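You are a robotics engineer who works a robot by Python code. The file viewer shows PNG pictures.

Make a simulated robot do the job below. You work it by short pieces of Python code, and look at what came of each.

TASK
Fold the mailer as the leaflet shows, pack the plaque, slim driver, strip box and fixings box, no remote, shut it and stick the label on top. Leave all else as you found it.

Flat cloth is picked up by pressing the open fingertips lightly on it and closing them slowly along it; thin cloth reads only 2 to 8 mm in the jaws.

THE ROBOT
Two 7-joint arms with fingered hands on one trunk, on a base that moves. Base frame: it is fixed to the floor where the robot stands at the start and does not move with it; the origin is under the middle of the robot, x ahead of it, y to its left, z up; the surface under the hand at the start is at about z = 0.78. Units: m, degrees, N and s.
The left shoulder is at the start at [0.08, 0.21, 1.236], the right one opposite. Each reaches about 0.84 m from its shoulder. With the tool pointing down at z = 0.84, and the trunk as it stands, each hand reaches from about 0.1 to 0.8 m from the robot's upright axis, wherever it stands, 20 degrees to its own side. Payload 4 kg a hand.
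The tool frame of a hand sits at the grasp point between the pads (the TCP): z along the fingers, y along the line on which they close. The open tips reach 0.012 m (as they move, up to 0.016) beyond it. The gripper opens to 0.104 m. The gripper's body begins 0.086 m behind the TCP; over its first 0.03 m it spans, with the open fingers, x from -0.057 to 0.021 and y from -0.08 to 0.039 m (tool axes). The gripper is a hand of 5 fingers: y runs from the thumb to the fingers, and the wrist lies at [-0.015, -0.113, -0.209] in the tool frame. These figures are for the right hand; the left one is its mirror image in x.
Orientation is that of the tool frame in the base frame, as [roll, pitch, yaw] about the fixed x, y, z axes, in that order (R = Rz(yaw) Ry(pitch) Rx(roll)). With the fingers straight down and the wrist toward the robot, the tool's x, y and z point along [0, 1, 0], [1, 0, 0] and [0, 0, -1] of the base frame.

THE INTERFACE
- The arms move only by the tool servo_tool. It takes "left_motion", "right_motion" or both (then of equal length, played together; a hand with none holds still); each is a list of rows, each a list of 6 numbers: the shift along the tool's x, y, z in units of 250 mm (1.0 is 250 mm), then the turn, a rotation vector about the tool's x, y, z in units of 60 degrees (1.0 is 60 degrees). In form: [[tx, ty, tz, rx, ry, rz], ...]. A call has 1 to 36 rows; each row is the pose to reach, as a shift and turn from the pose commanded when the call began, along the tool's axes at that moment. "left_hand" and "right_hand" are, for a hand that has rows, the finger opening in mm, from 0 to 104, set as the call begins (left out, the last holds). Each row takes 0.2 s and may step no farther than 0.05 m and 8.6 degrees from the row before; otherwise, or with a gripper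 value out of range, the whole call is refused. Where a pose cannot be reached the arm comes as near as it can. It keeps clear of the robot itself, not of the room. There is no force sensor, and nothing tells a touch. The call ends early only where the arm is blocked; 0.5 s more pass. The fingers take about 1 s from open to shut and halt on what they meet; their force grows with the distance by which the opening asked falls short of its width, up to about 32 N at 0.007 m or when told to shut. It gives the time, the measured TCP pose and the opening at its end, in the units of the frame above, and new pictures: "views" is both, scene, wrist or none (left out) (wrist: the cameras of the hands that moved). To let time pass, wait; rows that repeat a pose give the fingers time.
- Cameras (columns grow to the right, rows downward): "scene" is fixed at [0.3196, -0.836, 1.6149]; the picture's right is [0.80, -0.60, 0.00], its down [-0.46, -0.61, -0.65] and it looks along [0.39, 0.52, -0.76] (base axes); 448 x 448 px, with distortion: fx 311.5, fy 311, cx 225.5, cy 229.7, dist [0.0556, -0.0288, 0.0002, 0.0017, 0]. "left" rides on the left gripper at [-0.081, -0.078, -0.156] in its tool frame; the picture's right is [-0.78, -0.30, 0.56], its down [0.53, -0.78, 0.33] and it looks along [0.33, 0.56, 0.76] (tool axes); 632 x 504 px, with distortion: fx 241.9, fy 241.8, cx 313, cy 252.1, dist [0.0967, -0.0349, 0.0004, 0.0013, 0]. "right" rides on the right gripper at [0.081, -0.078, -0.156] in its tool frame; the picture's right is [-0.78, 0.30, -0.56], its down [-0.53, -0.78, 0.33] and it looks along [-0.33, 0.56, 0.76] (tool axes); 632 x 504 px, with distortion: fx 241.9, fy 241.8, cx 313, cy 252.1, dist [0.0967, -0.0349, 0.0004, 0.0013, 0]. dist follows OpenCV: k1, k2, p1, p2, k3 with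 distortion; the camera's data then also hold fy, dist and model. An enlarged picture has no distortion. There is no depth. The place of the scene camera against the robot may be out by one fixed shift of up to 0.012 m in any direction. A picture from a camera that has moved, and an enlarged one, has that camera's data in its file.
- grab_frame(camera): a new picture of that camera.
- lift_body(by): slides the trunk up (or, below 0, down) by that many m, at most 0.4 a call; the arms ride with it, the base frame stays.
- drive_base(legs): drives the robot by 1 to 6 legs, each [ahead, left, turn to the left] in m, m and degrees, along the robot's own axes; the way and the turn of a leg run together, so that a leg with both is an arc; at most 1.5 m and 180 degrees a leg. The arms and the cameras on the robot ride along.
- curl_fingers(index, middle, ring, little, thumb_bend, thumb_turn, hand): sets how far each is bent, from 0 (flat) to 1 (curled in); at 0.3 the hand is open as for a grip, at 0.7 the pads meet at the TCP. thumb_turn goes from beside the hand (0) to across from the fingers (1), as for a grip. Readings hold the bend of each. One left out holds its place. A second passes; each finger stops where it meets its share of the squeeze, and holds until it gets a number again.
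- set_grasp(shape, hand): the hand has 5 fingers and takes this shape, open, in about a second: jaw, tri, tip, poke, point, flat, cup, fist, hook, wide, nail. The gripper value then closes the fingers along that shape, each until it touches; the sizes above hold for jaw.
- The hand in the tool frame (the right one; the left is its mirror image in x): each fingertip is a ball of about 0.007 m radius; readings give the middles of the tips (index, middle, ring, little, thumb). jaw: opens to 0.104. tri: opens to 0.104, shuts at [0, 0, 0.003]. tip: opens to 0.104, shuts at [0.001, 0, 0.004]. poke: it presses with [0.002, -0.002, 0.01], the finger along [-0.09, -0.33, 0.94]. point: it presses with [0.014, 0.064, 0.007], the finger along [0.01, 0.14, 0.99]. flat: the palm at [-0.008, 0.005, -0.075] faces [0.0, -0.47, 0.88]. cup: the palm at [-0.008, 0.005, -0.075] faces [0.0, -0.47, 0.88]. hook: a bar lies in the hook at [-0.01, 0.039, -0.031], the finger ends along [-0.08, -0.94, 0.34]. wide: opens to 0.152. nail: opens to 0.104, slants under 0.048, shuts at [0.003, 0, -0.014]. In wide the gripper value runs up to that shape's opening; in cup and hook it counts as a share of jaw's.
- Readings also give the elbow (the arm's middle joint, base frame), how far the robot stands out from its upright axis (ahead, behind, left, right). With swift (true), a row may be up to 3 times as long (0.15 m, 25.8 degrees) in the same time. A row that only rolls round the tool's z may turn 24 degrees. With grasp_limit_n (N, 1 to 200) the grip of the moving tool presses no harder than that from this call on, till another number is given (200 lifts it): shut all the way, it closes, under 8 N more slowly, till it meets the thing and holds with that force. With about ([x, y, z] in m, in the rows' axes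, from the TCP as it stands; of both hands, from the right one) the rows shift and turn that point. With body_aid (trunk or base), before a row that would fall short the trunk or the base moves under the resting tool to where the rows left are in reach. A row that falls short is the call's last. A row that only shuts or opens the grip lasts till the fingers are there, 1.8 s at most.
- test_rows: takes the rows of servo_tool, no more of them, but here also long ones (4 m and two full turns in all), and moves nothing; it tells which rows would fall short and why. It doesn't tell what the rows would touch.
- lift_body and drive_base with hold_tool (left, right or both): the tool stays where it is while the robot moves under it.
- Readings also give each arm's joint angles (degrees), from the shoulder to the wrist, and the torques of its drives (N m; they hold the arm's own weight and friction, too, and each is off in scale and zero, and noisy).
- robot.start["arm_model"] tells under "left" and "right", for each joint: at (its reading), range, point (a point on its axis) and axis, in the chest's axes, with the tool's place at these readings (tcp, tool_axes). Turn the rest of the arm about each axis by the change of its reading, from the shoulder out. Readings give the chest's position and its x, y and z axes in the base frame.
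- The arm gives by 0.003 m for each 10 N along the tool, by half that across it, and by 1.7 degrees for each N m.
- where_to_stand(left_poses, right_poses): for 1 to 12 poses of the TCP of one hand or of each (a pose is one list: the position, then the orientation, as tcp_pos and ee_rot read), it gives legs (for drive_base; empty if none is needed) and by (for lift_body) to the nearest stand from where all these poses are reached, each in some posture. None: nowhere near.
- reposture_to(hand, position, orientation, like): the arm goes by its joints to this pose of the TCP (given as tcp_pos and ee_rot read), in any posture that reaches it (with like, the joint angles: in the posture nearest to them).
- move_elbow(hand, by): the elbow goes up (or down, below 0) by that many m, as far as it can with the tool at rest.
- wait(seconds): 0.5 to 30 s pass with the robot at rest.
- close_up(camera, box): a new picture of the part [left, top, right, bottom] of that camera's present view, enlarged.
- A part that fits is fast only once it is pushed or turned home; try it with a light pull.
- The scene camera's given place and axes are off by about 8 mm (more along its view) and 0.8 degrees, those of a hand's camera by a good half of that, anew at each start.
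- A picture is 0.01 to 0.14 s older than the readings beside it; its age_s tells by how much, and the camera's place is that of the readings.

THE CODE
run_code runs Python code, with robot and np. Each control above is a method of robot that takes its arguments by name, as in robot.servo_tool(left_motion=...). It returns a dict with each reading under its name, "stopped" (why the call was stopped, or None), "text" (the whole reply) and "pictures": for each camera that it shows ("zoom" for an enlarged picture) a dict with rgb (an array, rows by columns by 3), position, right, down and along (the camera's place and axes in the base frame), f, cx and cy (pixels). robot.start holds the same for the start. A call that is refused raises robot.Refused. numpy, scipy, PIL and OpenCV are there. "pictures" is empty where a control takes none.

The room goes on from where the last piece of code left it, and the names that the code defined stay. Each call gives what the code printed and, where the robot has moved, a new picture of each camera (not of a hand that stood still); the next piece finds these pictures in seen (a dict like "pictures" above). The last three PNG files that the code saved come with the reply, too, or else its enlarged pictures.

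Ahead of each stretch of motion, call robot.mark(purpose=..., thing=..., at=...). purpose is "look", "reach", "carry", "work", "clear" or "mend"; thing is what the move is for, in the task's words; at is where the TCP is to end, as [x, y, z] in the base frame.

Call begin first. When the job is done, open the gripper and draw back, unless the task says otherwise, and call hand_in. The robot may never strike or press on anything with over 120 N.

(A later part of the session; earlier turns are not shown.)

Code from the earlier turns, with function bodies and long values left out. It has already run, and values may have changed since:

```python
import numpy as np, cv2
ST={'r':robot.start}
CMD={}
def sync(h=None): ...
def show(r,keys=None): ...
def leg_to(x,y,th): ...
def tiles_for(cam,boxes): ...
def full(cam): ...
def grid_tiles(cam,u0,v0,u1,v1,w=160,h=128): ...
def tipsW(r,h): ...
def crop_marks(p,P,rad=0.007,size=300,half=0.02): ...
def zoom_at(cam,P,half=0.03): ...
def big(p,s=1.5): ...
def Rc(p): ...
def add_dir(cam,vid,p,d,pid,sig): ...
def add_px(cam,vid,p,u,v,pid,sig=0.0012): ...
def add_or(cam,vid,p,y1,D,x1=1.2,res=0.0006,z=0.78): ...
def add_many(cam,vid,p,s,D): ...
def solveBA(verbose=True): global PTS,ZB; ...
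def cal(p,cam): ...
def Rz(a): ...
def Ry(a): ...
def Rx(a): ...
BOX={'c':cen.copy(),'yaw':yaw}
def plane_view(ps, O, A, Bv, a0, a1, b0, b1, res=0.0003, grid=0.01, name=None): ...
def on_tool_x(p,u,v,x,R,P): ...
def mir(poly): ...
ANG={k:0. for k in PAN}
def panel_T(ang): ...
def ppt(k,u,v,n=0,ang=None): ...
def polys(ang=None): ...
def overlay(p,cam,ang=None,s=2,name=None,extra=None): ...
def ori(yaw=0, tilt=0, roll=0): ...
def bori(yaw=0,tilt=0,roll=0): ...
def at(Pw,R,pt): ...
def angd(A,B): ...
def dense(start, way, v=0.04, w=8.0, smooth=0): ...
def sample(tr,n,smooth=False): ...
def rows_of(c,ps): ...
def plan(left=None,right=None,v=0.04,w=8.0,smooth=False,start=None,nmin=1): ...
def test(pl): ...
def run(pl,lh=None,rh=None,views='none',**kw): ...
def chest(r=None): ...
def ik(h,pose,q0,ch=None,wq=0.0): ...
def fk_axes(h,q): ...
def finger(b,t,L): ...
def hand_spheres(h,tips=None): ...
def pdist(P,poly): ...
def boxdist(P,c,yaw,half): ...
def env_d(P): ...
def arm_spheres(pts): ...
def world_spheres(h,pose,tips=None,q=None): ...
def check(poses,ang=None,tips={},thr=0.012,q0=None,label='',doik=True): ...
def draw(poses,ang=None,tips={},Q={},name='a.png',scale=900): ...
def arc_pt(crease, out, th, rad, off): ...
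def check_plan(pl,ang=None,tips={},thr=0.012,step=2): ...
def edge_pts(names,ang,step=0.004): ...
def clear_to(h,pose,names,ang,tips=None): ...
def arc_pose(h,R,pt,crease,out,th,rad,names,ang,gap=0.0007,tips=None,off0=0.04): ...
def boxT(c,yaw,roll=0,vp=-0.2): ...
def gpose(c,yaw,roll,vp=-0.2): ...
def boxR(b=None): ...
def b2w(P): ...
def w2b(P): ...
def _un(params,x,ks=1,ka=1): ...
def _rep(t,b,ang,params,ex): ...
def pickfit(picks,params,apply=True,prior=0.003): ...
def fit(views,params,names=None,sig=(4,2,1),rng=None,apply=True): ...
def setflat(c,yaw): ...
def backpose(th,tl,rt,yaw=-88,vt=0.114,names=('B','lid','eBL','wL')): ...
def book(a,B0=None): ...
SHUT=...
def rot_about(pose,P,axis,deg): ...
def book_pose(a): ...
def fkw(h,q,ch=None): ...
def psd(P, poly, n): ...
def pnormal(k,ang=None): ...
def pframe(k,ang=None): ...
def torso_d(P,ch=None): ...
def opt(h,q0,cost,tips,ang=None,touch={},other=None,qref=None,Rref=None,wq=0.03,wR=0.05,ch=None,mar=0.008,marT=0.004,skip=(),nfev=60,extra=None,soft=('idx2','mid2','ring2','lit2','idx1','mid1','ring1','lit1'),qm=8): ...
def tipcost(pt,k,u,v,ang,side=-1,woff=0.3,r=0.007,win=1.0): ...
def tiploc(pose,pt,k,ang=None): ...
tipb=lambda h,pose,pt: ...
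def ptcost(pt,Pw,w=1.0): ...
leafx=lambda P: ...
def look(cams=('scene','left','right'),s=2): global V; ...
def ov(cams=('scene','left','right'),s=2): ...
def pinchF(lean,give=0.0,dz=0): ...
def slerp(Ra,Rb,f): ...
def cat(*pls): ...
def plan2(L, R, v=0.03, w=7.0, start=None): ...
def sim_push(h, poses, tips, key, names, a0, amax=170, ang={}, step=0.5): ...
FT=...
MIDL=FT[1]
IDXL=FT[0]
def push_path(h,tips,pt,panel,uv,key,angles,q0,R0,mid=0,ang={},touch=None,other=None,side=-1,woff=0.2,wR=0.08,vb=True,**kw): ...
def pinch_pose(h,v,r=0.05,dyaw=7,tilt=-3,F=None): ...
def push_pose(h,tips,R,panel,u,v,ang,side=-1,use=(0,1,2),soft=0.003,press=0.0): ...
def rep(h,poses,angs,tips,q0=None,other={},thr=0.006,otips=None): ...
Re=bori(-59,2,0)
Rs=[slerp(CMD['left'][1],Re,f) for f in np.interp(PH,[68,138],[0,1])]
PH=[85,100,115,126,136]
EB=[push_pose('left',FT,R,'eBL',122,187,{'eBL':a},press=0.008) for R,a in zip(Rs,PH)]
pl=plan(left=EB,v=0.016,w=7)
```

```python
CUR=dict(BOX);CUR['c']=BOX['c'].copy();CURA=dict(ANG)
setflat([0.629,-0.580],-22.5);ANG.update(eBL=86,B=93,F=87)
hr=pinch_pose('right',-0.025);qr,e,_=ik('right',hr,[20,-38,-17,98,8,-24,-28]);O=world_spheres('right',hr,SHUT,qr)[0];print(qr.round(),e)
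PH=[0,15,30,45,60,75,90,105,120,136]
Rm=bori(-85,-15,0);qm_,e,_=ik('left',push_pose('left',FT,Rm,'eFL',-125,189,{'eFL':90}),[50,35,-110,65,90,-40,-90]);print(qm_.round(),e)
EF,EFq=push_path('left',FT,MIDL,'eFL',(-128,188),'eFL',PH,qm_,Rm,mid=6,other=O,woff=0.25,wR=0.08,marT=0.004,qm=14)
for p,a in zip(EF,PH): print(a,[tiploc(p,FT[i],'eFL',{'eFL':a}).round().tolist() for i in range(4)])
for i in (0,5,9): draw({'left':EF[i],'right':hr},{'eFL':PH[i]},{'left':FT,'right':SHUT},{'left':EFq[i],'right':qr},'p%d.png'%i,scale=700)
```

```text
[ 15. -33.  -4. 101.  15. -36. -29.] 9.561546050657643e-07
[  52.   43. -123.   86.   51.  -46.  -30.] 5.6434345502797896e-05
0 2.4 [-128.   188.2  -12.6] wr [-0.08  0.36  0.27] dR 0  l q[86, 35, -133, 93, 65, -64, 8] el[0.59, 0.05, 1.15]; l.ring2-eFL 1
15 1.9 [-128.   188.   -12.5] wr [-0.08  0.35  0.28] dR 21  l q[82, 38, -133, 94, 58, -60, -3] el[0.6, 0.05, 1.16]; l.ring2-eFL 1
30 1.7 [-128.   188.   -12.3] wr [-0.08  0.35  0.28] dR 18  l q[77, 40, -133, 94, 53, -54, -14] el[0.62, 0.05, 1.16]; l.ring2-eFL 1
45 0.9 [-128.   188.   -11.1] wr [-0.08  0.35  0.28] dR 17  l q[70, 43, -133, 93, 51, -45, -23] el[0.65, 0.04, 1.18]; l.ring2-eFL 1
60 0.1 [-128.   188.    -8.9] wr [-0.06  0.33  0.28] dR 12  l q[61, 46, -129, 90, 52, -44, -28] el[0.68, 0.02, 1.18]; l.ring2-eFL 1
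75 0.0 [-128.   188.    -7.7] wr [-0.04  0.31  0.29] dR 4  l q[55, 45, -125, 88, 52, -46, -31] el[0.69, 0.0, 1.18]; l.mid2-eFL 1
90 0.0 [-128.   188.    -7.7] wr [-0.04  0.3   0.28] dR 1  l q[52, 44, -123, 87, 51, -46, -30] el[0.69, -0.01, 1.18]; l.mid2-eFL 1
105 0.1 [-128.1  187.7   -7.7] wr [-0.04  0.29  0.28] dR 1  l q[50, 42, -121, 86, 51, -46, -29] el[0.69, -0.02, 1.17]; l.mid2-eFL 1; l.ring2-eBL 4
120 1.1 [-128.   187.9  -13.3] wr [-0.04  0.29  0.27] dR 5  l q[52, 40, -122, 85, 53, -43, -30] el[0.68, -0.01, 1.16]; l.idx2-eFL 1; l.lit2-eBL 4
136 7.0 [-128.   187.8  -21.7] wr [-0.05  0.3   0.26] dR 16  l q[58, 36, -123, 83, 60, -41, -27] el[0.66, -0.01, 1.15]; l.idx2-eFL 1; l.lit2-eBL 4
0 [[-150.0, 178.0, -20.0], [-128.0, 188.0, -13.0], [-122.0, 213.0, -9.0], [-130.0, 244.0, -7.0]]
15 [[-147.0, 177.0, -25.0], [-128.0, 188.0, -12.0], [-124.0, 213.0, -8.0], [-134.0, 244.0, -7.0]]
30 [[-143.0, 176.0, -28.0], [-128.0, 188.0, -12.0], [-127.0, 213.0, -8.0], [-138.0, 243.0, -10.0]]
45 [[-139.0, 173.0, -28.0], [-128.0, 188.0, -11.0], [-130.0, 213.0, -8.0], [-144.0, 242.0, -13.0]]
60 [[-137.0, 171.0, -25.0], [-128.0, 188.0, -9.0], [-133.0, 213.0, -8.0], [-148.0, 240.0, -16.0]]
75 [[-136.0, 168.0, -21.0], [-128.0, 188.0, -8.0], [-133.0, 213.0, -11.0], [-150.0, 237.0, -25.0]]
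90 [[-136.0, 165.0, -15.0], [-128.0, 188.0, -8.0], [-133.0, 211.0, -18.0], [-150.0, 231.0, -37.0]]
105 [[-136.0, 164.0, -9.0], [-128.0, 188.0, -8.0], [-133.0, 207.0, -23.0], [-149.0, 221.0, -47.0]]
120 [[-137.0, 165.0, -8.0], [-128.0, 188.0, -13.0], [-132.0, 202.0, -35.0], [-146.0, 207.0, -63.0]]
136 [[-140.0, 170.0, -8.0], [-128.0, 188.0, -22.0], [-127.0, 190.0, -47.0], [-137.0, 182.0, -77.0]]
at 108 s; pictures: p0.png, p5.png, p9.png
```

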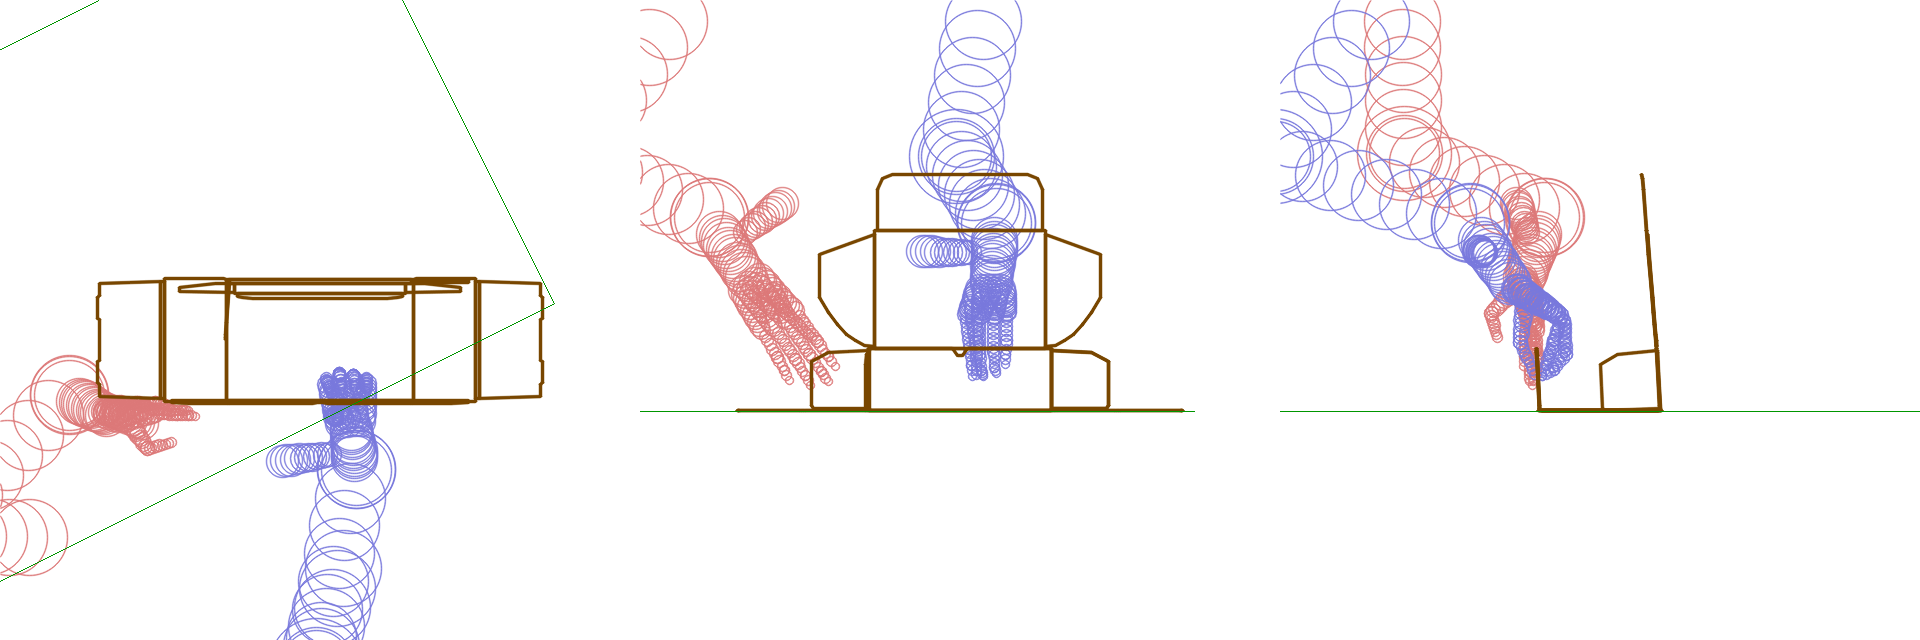

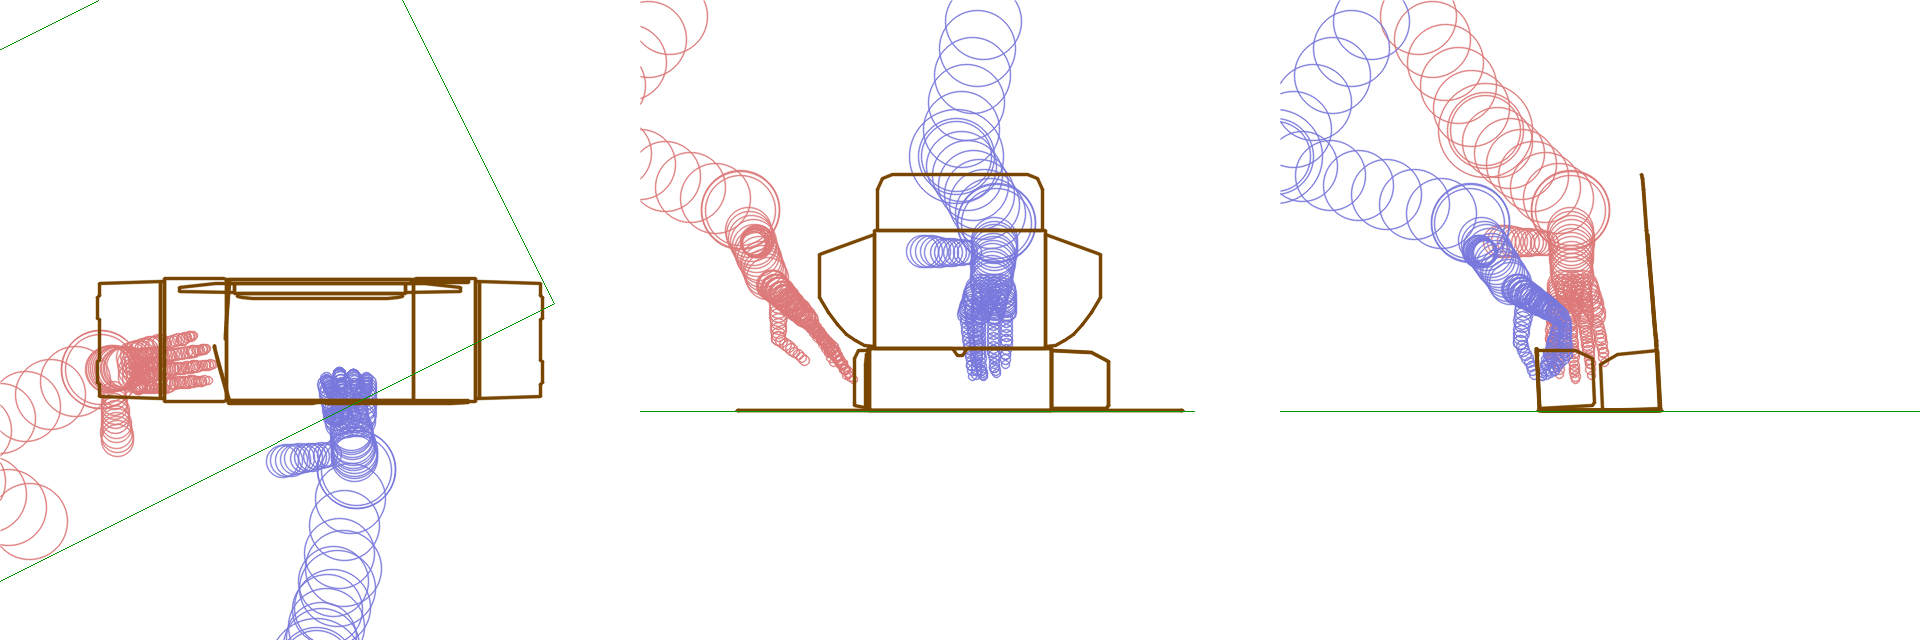

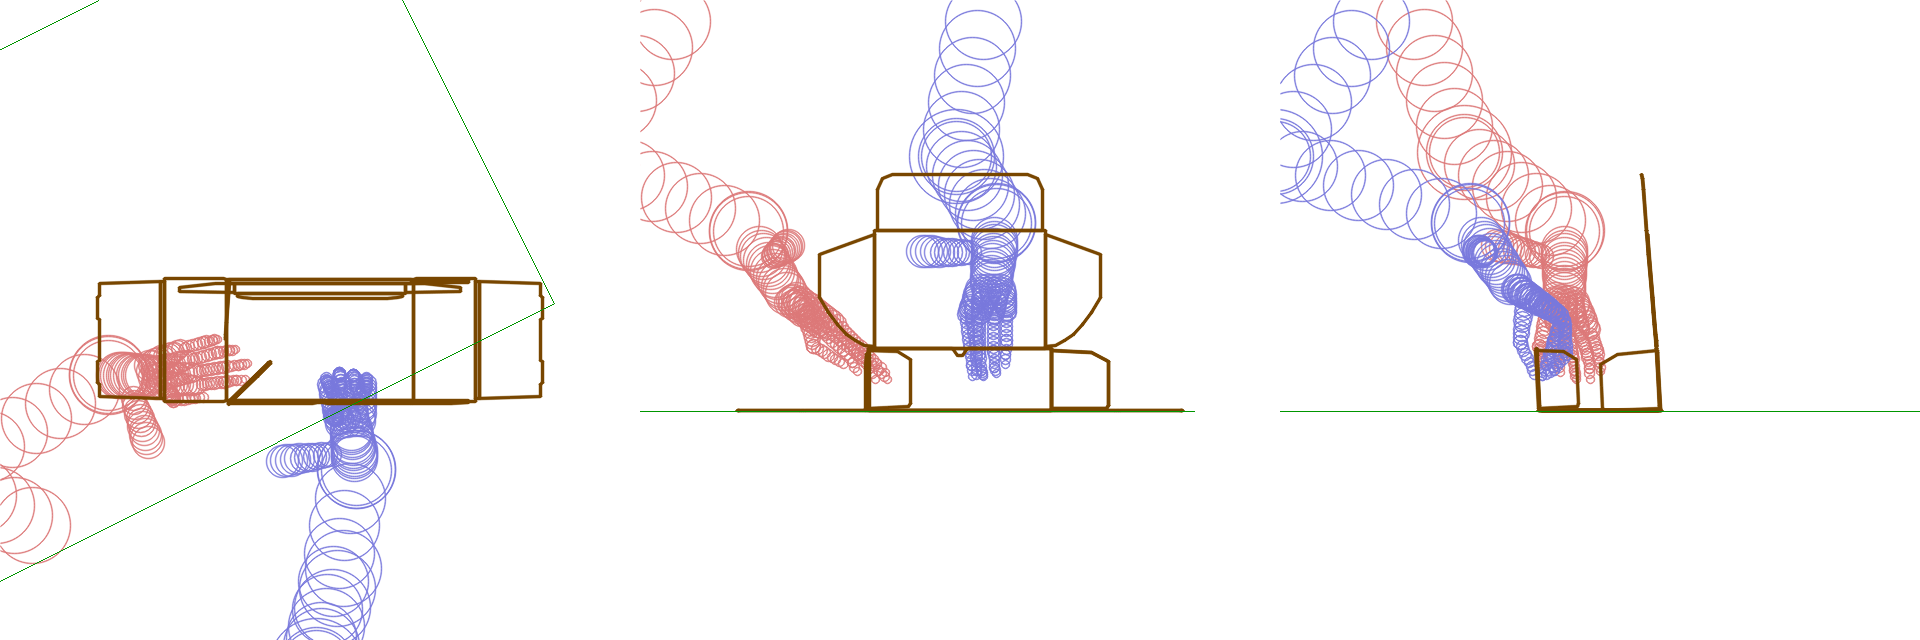

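```python
PHa=[75,90,105,120,136]
EFa,EFaq=push_path('left',FT,IDXL,'eFL',lambda i:(-140,[175,182,188,190,190][i]),'eFL',PHa,EFq[6],EF[6][1],mid=1,other=O,woff=0.4,wR=0.08,marT=0.003,qm=14,mar=0.006)
for p,a in zip(EFa,PHa): print(a,[tiploc(p,FT[i],'eFL',{'eFL':a}).round().tolist() for i in range(4)])
PHb=[0,15,30,45,60]
EFb,EFbq=push_path('left',FT,MIDL,'eFL',lambda i:(-130,[178,179,180,183,188][i]),'eFL',PHb,EFaq[0],EFa[0][1],mid=4,other=O,woff=0.15,wR=0.1,marT=0.003,qm=14)
for p,a in zip(EFb,PHb): print(a,[tiploc(p,FT[i],'eFL',{'eFL':a}).round().tolist() for i in range(4)])
print(angd(EFb[-1][1],EFa[0][1]))
draw({'left':EFa[-1],'right':hr},{'eFL':136},{'left':FT,'right':SHUT},{'left':EFaq[-1],'right':qr},'p9.png',scale=900)
draw({'left':EFb[0],'right':hr},{'eFL':0},{'left':FT,'right':SHUT},{'left':EFbq[0],'right':qr},'p0.png',scale=900)
```

```text
75 1.1 [-140.   175.    -9.4] wr [-0.06  0.28  0.3 ] dR 0  l q[59, 36, -122, 93, 38, -60, 1] el[0.66, -0.0, 1.15]; l.mid2-eFL 1
90 1.0 [-140.   182.    -9.4] wr [-0.05  0.29  0.29] dR 14  l q[55, 39, -121, 89, 44, -52, -15] el[0.67, -0.01, 1.16]; l.mid2-eFL 1
105 5.6 [-140.3  187.5  -15.6] wr [-0.04  0.29  0.29] dR 2  l q[54, 38, -119, 88, 44, -50, -14] el[0.67, -0.01, 1.15]; l.ring2-eBL 3
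120 23.0 [-139.6  188.7  -23.4] wr [-0.04  0.29  0.28] dR 16  l q[59, 34, -119, 86, 48, -51, -8] el[0.65, -0.01, 1.14]; l.ring2-eBL 2
136 0.1 [-140.   190.    -7.9] wr [-0.06  0.27  0.27] dR 3  l q[59, 30, -120, 86, 44, -51, -3] el[0.63, -0.02, 1.13]; l.idx2-eFL 1; l.lit2-eBL 3
75 [[-140.0, 175.0, -9.0], [-128.0, 197.0, -8.0], [-132.0, 218.0, -21.0], [-149.0, 237.0, -42.0]]
90 [[-140.0, 182.0, -9.0], [-130.0, 205.0, -8.0], [-135.0, 226.0, -22.0], [-151.0, 241.0, -45.0]]
105 [[-140.0, 188.0, -16.0], [-131.0, 210.0, -20.0], [-135.0, 226.0, -40.0], [-150.0, 234.0, -67.0]]
120 [[-140.0, 189.0, -23.0], [-126.0, 206.0, -37.0], [-127.0, 210.0, -62.0], [-139.0, 205.0, -92.0]]
136 [[-140.0, 190.0, -8.0], [-126.0, 202.0, -26.0], [-126.0, 197.0, -51.0], [-137.0, 184.0, -78.0]]
0 3.1 [-130.   178.   -21.7] wr [-0.13  0.25  0.32] dR 0  l q[58, 36, -133, 103, 32, -74, 37] el[0.66, -0.01, 1.15]; l.ring1-eFL 1
15 1.7 [-130.   179.   -18.3] wr [-0.11  0.29  0.31] dR 11  l q[66, 38, -133, 101, 38, -66, 16] el[0.65, 0.02, 1.16]; l.ring1-eFL 1
30 0.4 [-130.   180.   -12.5] wr [-0.1   0.3   0.31] dR 9  l q[68, 39, -133, 100, 38, -61, 6] el[0.65, 0.03, 1.16]; l.ring2-eFL 1
45 0.0 [-130.   183.    -7.7] wr [-0.09  0.3   0.31] dR 4  l q[65, 39, -130, 98, 38, -60, 2] el[0.65, 0.02, 1.16]; l.mid2-eFL 1
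60 0.0 [-130.   188.    -7.7] wr [-0.08  0.29  0.31] dR 1  l q[62, 38, -127, 96, 38, -60, 1] el[0.66, 0.01, 1.16]; l.mid2-eFL 1
0 [[-144.0, 165.0, -38.0], [-130.0, 178.0, -22.0], [-135.0, 200.0, -10.0], [-155.0, 224.0, -3.0]]
15 [[-145.0, 166.0, -34.0], [-130.0, 179.0, -18.0], [-133.0, 203.0, -10.0], [-150.0, 230.0, -5.0]]
30 [[-143.0, 165.0, -28.0], [-130.0, 180.0, -12.0], [-133.0, 205.0, -8.0], [-150.0, 232.0, -9.0]]
45 [[-142.0, 165.0, -20.0], [-130.0, 183.0, -8.0], [-134.0, 208.0, -8.0], [-150.0, 234.0, -16.0]]
60 [[-142.0, 167.0, -15.0], [-130.0, 188.0, -8.0], [-134.0, 212.0, -15.0], [-151.0, 235.0, -30.0]]
1.0376413610960336
at 108 s; pictures: p9.png, p0.png
```

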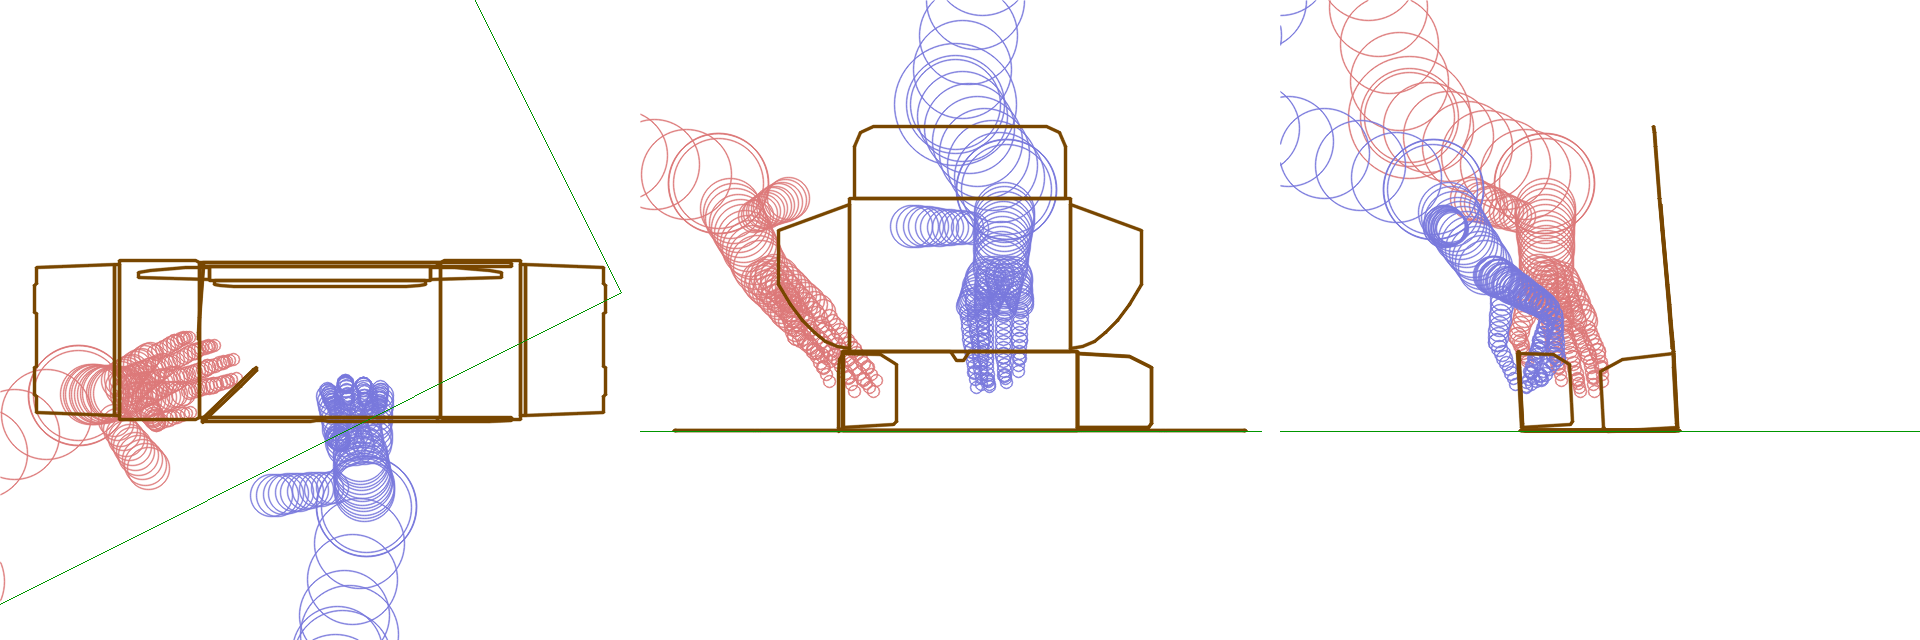

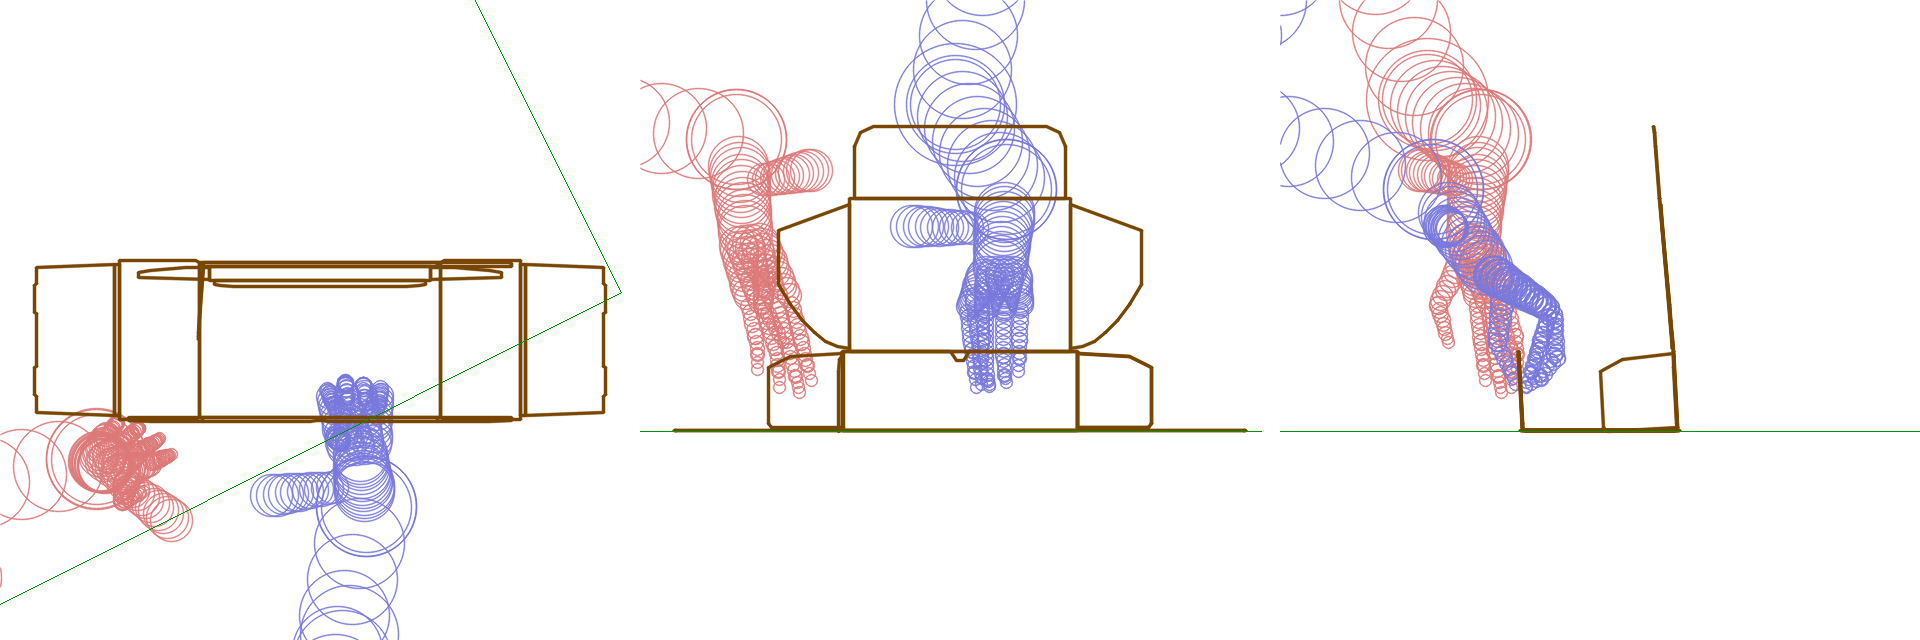

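```python
RF0,RF45,RF136=EFb[0][1],EFb[3][1],EFa[-1][1]
BOX.update(CUR);ANG.update(CURA)
n=pnormal('eBL');p0,R0=CMD['left']
w0=(p0+n*0.008,R0,0.008)
w1=(p0-n*0.012+boxR()@[-0.012,0.018,0.002],R0,0.02)
w2=at(b2w([-0.005,0.175,0.06]),slerp(R0,RF0,0.25),MIDL)
w3=at(b2w([-0.04,0.215,0.105]),slerp(R0,RF0,0.5),MIDL)
pl=plan(left=[w0,w1,w2,w3],v=0.03,w=7.5)
print(tipb('left',w1,MIDL),len(pl['left']),angd(R0,RF0))
BOX['yaw']=-26;rep('left',pl['left'],[{'eBL':85}]*len(pl['left']),FT,thr=0.012);t=test(pl)
```

```text
[0.013 0.124 0.036] 9 44.07499064292054
[85] l q[71, 17, -119, 74, 38, -30, -32] el[0.57, -0.04, 1.1]; l.ring0-eBL -9
[85] l q[74, 20, -124, 76, 39, -28, -29] el[0.57, -0.02, 1.11]; l.mid0-eBL -8
[85] l q[77, 24, -130, 78, 40, -26, -27] el[0.58, -0.01, 1.12]; l.mid1-eBL -7
[85] l q[81, 27, -133, 82, 38, -30, -23] el[0.58, 0.01, 1.12]; l.th0-eFL 11; l.mid2-eBL -6
[85] l q[84, 29, -134, 88, 35, -37, -19] el[0.58, 0.02, 1.13]; l.mid2-eBL 11
[85] l q[86, 32, -134, 93, 35, -43, -15] el[0.58, 0.03, 1.14]
[85] l q[87, 34, -134, 99, 33, -50, -10] el[0.58, 0.04, 1.14]
[85] l q[89, 36, -134, 104, 33, -56, -6] el[0.58, 0.05, 1.15]
[85] l q[89, 38, -133, 109, 34, -62, -3] el[0.58, 0.06, 1.16]
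every row is in reach
left fingertips at the last pose, as now bent (base frame): [[0.67, -0.379, 0.898], [0.682, -0.381, 0.888], [0.713, -0.368, 0.892], [0.729, -0.344, 0.908], [0.647, -0.322, 0.918]]
at 108 s; pictures: scene
```

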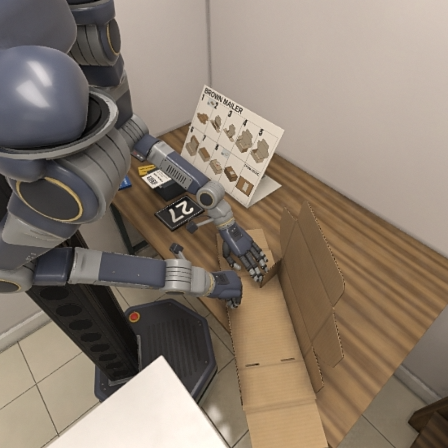

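```python
pl['left']=[w0[:2],w0[:2]]+pl['left'][1:]
r=run(pl)
ANG.update(eBL=88,B=93);BOX['yaw']=-25
look()
fit([(V[c],c) for c in V],['x','y','yaw','B','lid','F','eBL'],rng={'eBL':20,'yaw':5,'B':8,'y':10})
ov()
```

```text
t 111.5 stopped None
left tcp [0.6513, -0.2816, 0.9019] rot [-162.9, 5.6, 17.6] w 0.0511 elbow [0.5904, 0.0639, 1.1586] q [87.6, 39.0, -133.4, 109.2, 33.6, -61.4, -1.0]
right tcp [0.5676, -0.5034, 0.8347] rot [176.8, 0.2, 77.4] w 0.0 elbow [0.1989, -0.367, 1.1633] q [21.8, -38.8, -17.0, 98.6, 10.3, -23.8, -31.4]
base [0.3585, -0.2797, -23.5] chest [0.357, -0.2833, 1.3847]
 err left [ 0.4 -0.2  0.6] 0.1 tau [-0.42, 2.03, 1.87, 4.27, 0.21, 0.37, -0.07]
["left joints allow a turn about the tool's z of: [200.0, -100.0]"]
fit [ 0.6246 -0.5829  0.7825] {'yaw': -27.52, 'roll': 0.0, 'pitch': 0.0} {'B': 86.4, 'lid': 1.2, 'F': 85.3, 'eBL': 94.8} 1953.9
at 111 s; pictures: scene, left, s.png, l.png, r.png
```

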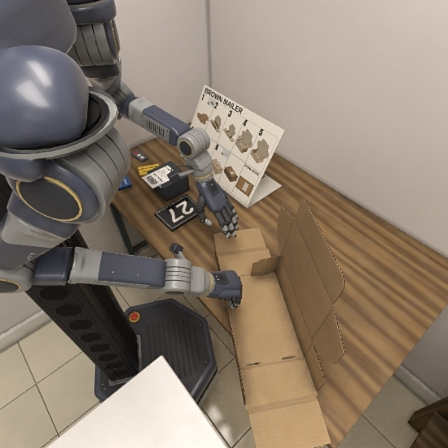

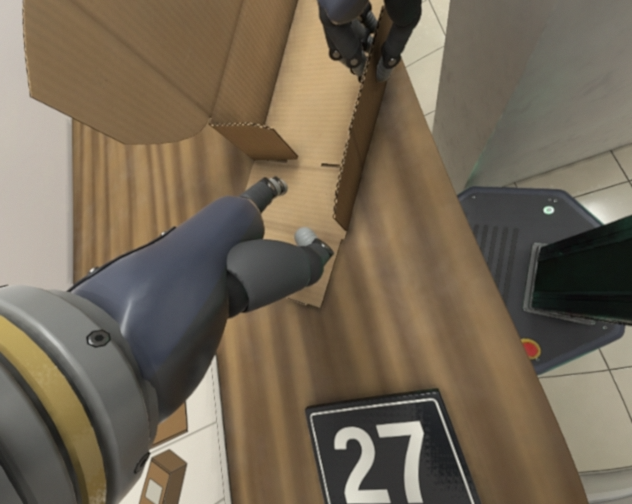

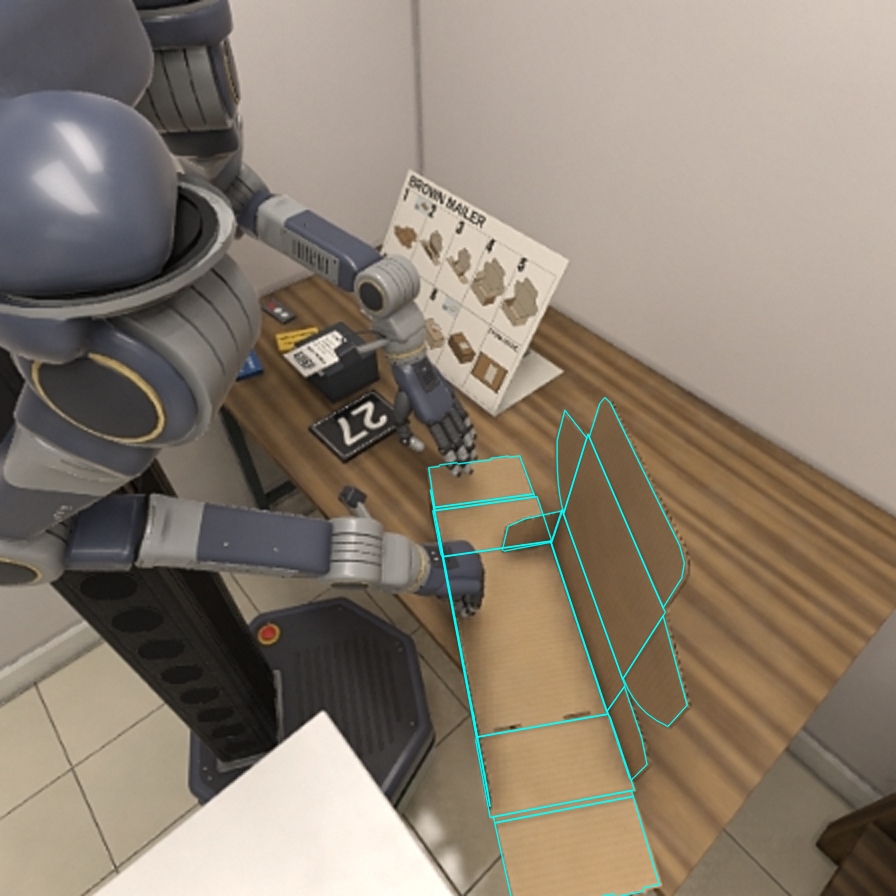

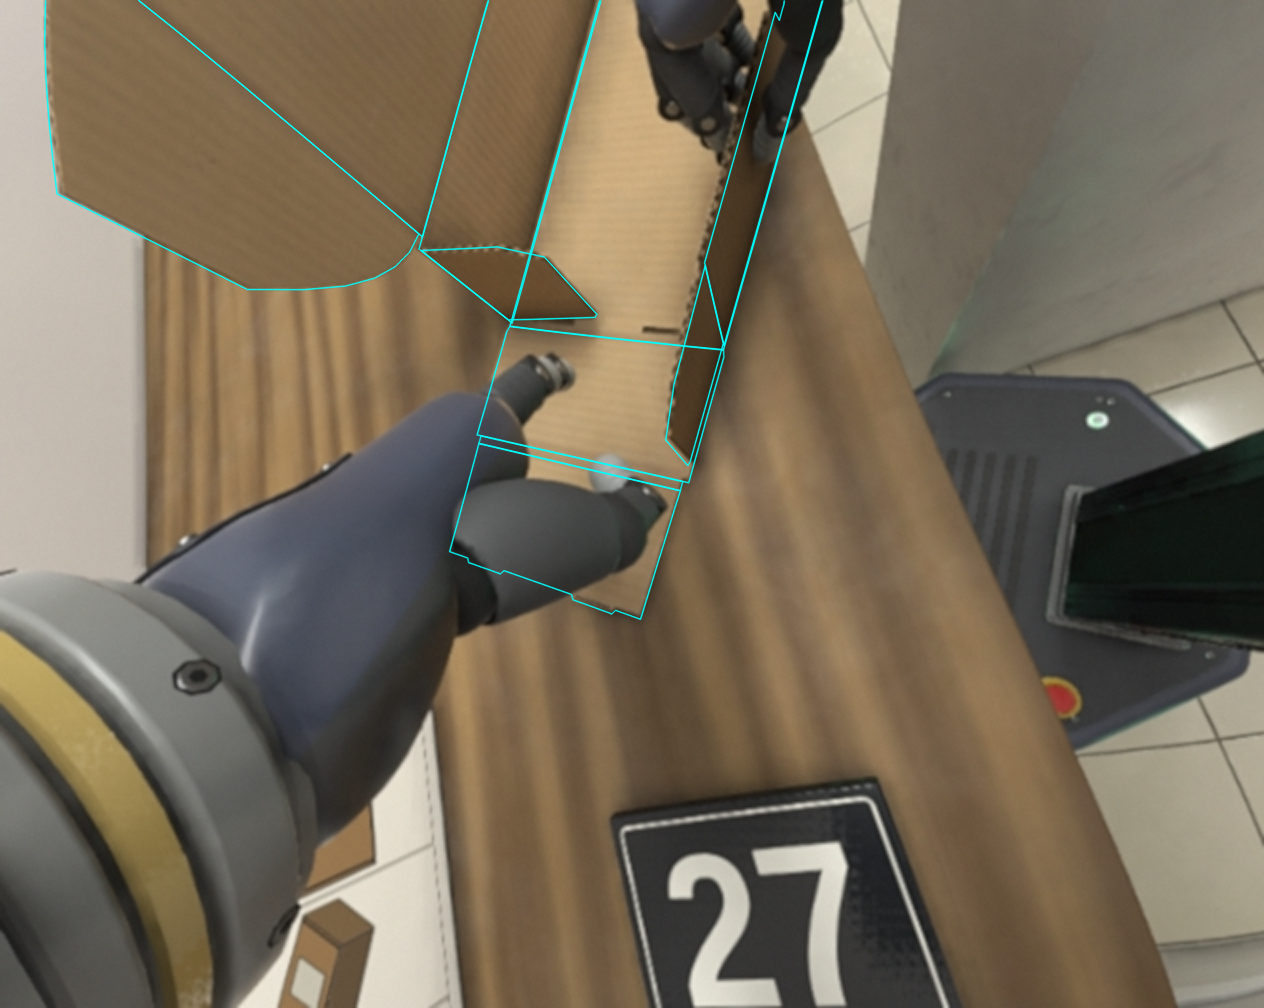

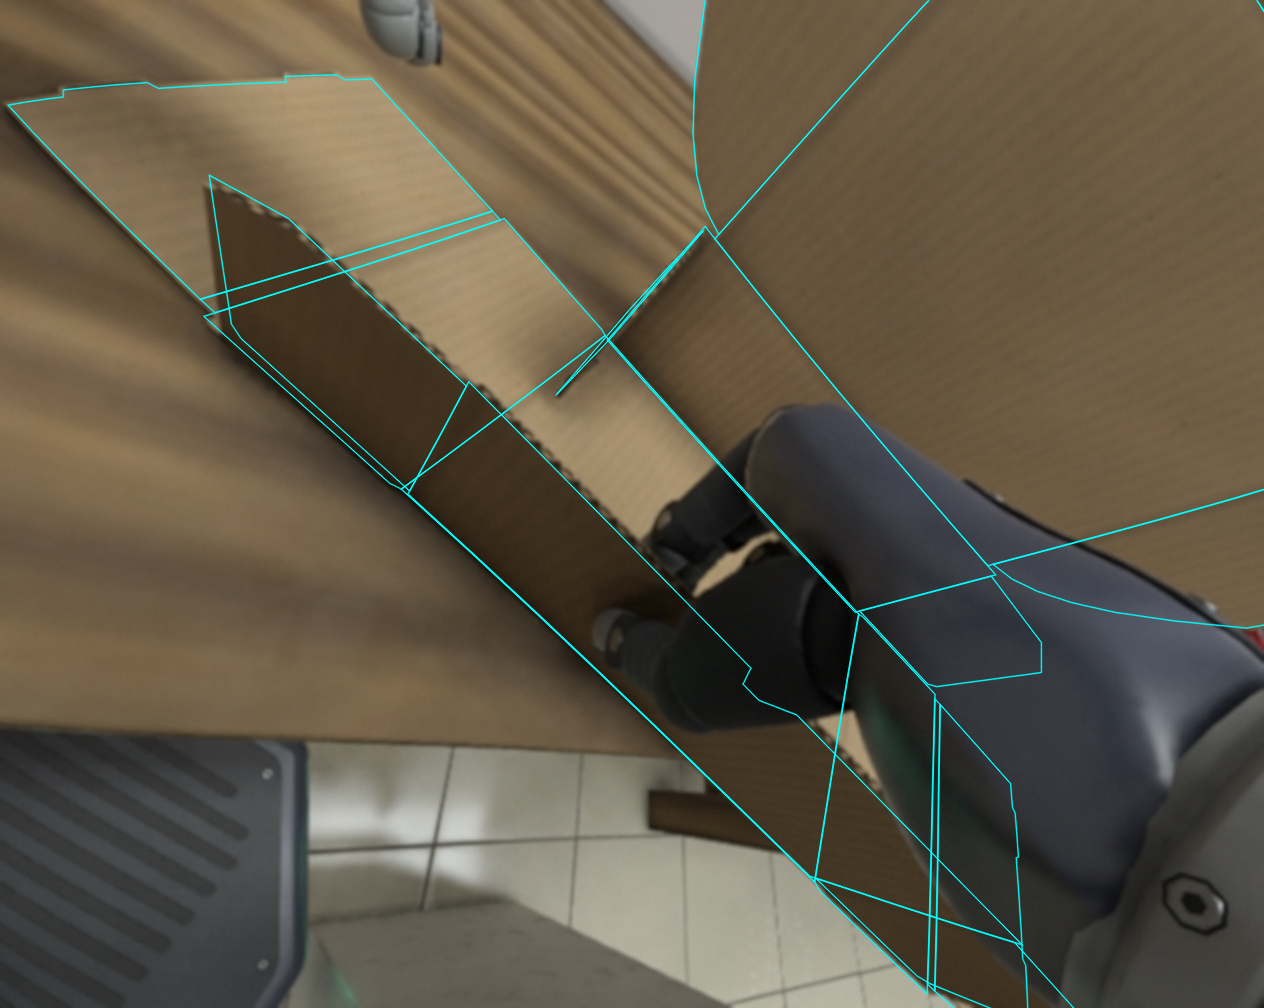

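```python
CUR=dict(BOX);CUR['c']=BOX['c'].copy()
pr_=CMD['right'];tr=(pr_[0]+[0.026,0.004,0.001],Rz(4)@pr_[1])
setflat([0.661,-0.577],-20.5)
dR=Rz(2.0)
st0=push_pose('left',FT,dR@RF0,'eFL',-140,193,{'eFL':0},use=(1,2),press=-0.02)
wl=[(0.5*(st0[0]+CMD['left'][0])+np.array([-0.012,0.012,0.03]),slerp(CMD['left'][1],st0[1],0.7)),st0]
pl=plan(left=wl,right=[tr],v=0.025,w=6)
print(len(pl['left']))
for i,p in enumerate(pl['left']):
    f=(i+1)/len(pl['left']);setflat(CUR['c'][:2]*(1-f)+np.array([0.661,-0.577])*f,-27.5+7*f)
    check({'left':p,'right':pl['right'][i]},None,{'left':FT},0.02,None,str(i))
t=test(pl)
```

```text
6
0 l q[87, 37, -134, 111, 31, -68, 4] el[0.59, 0.05, 1.15]; r q[23, -38, -18, 98, 9, -25, -31] el[0.2, -0.37, 1.16]; r.idx2-F -2; LR idx2-palm 115
1 l q[87, 35, -135, 112, 29, -74, 10] el[0.58, 0.04, 1.15]; r q[23, -37, -19, 98, 9, -26, -31] el[0.2, -0.37, 1.16]; r.idx2-F -2; LR palm-cam 109
2 l q[86, 32, -136, 113, 27, -81, 15] el[0.58, 0.03, 1.14]; l.mid2-eFL 11; r q[23, -36, -20, 98, 9, -26, -31] el[0.21, -0.37, 1.15]; r.idx2-F -3; LR palm-cam 92
3 l q[85, 29, -138, 111, 25, -82, 18] el[0.58, 0.02, 1.13]; l.mid2-eFL 4; r q[23, -35, -20, 97, 9, -27, -31] el[0.21, -0.37, 1.15]; r.idx2-F -3; LR palm-cam 79
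4 l q[85, 27, -140, 107, 23, -82, 21] el[0.57, 0.01, 1.12]; l.ring2-eFL 6; r q[23, -35, -21, 97, 9, -28, -31] el[0.21, -0.38, 1.15]; r.idx2-F -4; LR cam-cam 60
5 l q[84, 24, -142, 104, 22, -82, 23] el[0.57, 0.0, 1.12]; l.lit2-eFL 14; r q[23, -34, -21, 97, 9, -28, -31] el[0.21, -0.38, 1.15]; r.idx2-F -4; LR cam-cam 39
every row is in reach
left fingertips at the last pose, as now bent (base frame): [[0.58, -0.377, 0.841], [0.599, -0.37, 0.827], [0.618, -0.355, 0.833], [0.633, -0.334, 0.853], [0.552, -0.333, 0.882]]
right fingertips at the last pose, as now bent (base frame): [[0.599, -0.495, 0.831], [0.594, -0.51, 0.834], [0.588, -0.527, 0.837], [0.588, -0.541, 0.848], [0.585, -0.498, 0.834]]
at 111 s; pictures: scene
```

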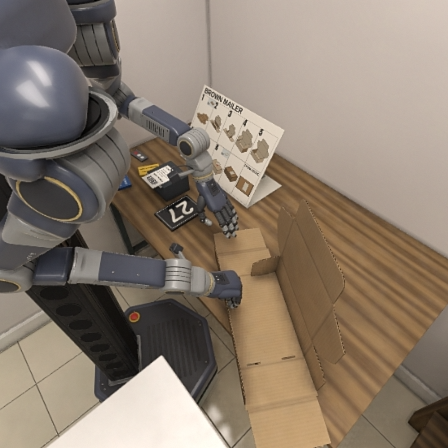

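```python
pl=plan(right=[tr],v=0.009,w=3)
robot.mark(purpose='carry',thing='mailer, back from the table edge',at=tr[0].round(3).tolist())
r=run(pl)
setflat([0.661,-0.577],-21)
look()
fit([(V[c],c) for c in V],['x','y','yaw','B','lid','F','eBL'],rng={'yaw':5,'y':10,'x':8})
ov(('left','right'))
```

```text
t 112.9 stopped None
left tcp [0.6514, -0.2816, 0.9018] rot [-162.9, 5.6, 17.6] w 0.0509 elbow [0.5904, 0.0639, 1.1586] q [87.6, 39.0, -133.5, 109.1, 33.5, -61.3, -1.0]
right tcp [0.5945, -0.4987, 0.836] rot [177.2, -0.1, 81.4] w 0.0 elbow [0.2161, -0.3765, 1.1502] q [23.8, -34.4, -21.0, 96.9, 9.0, -27.8, -31.9]
base [0.3585, -0.2797, -23.5] chest [0.3572, -0.2834, 1.3852]
 err right [0.6 0.4 0.2] 0.38 tau [0.14, -2.46, -2.65, 4.72, 0.26, 0.99, -0.04]
["right joints allow a turn about the tool's z of: [0.0, -190.0]"]
fit [ 0.6559 -0.5747  0.7825] {'yaw': -22.86, 'roll': 0.0, 'pitch': 0.0} {'B': 87.3, 'lid': 1.3, 'F': 86.2, 'eBL': 94.1} 2072.5
at 113 s; pictures: scene, right, l.png, r.png
```

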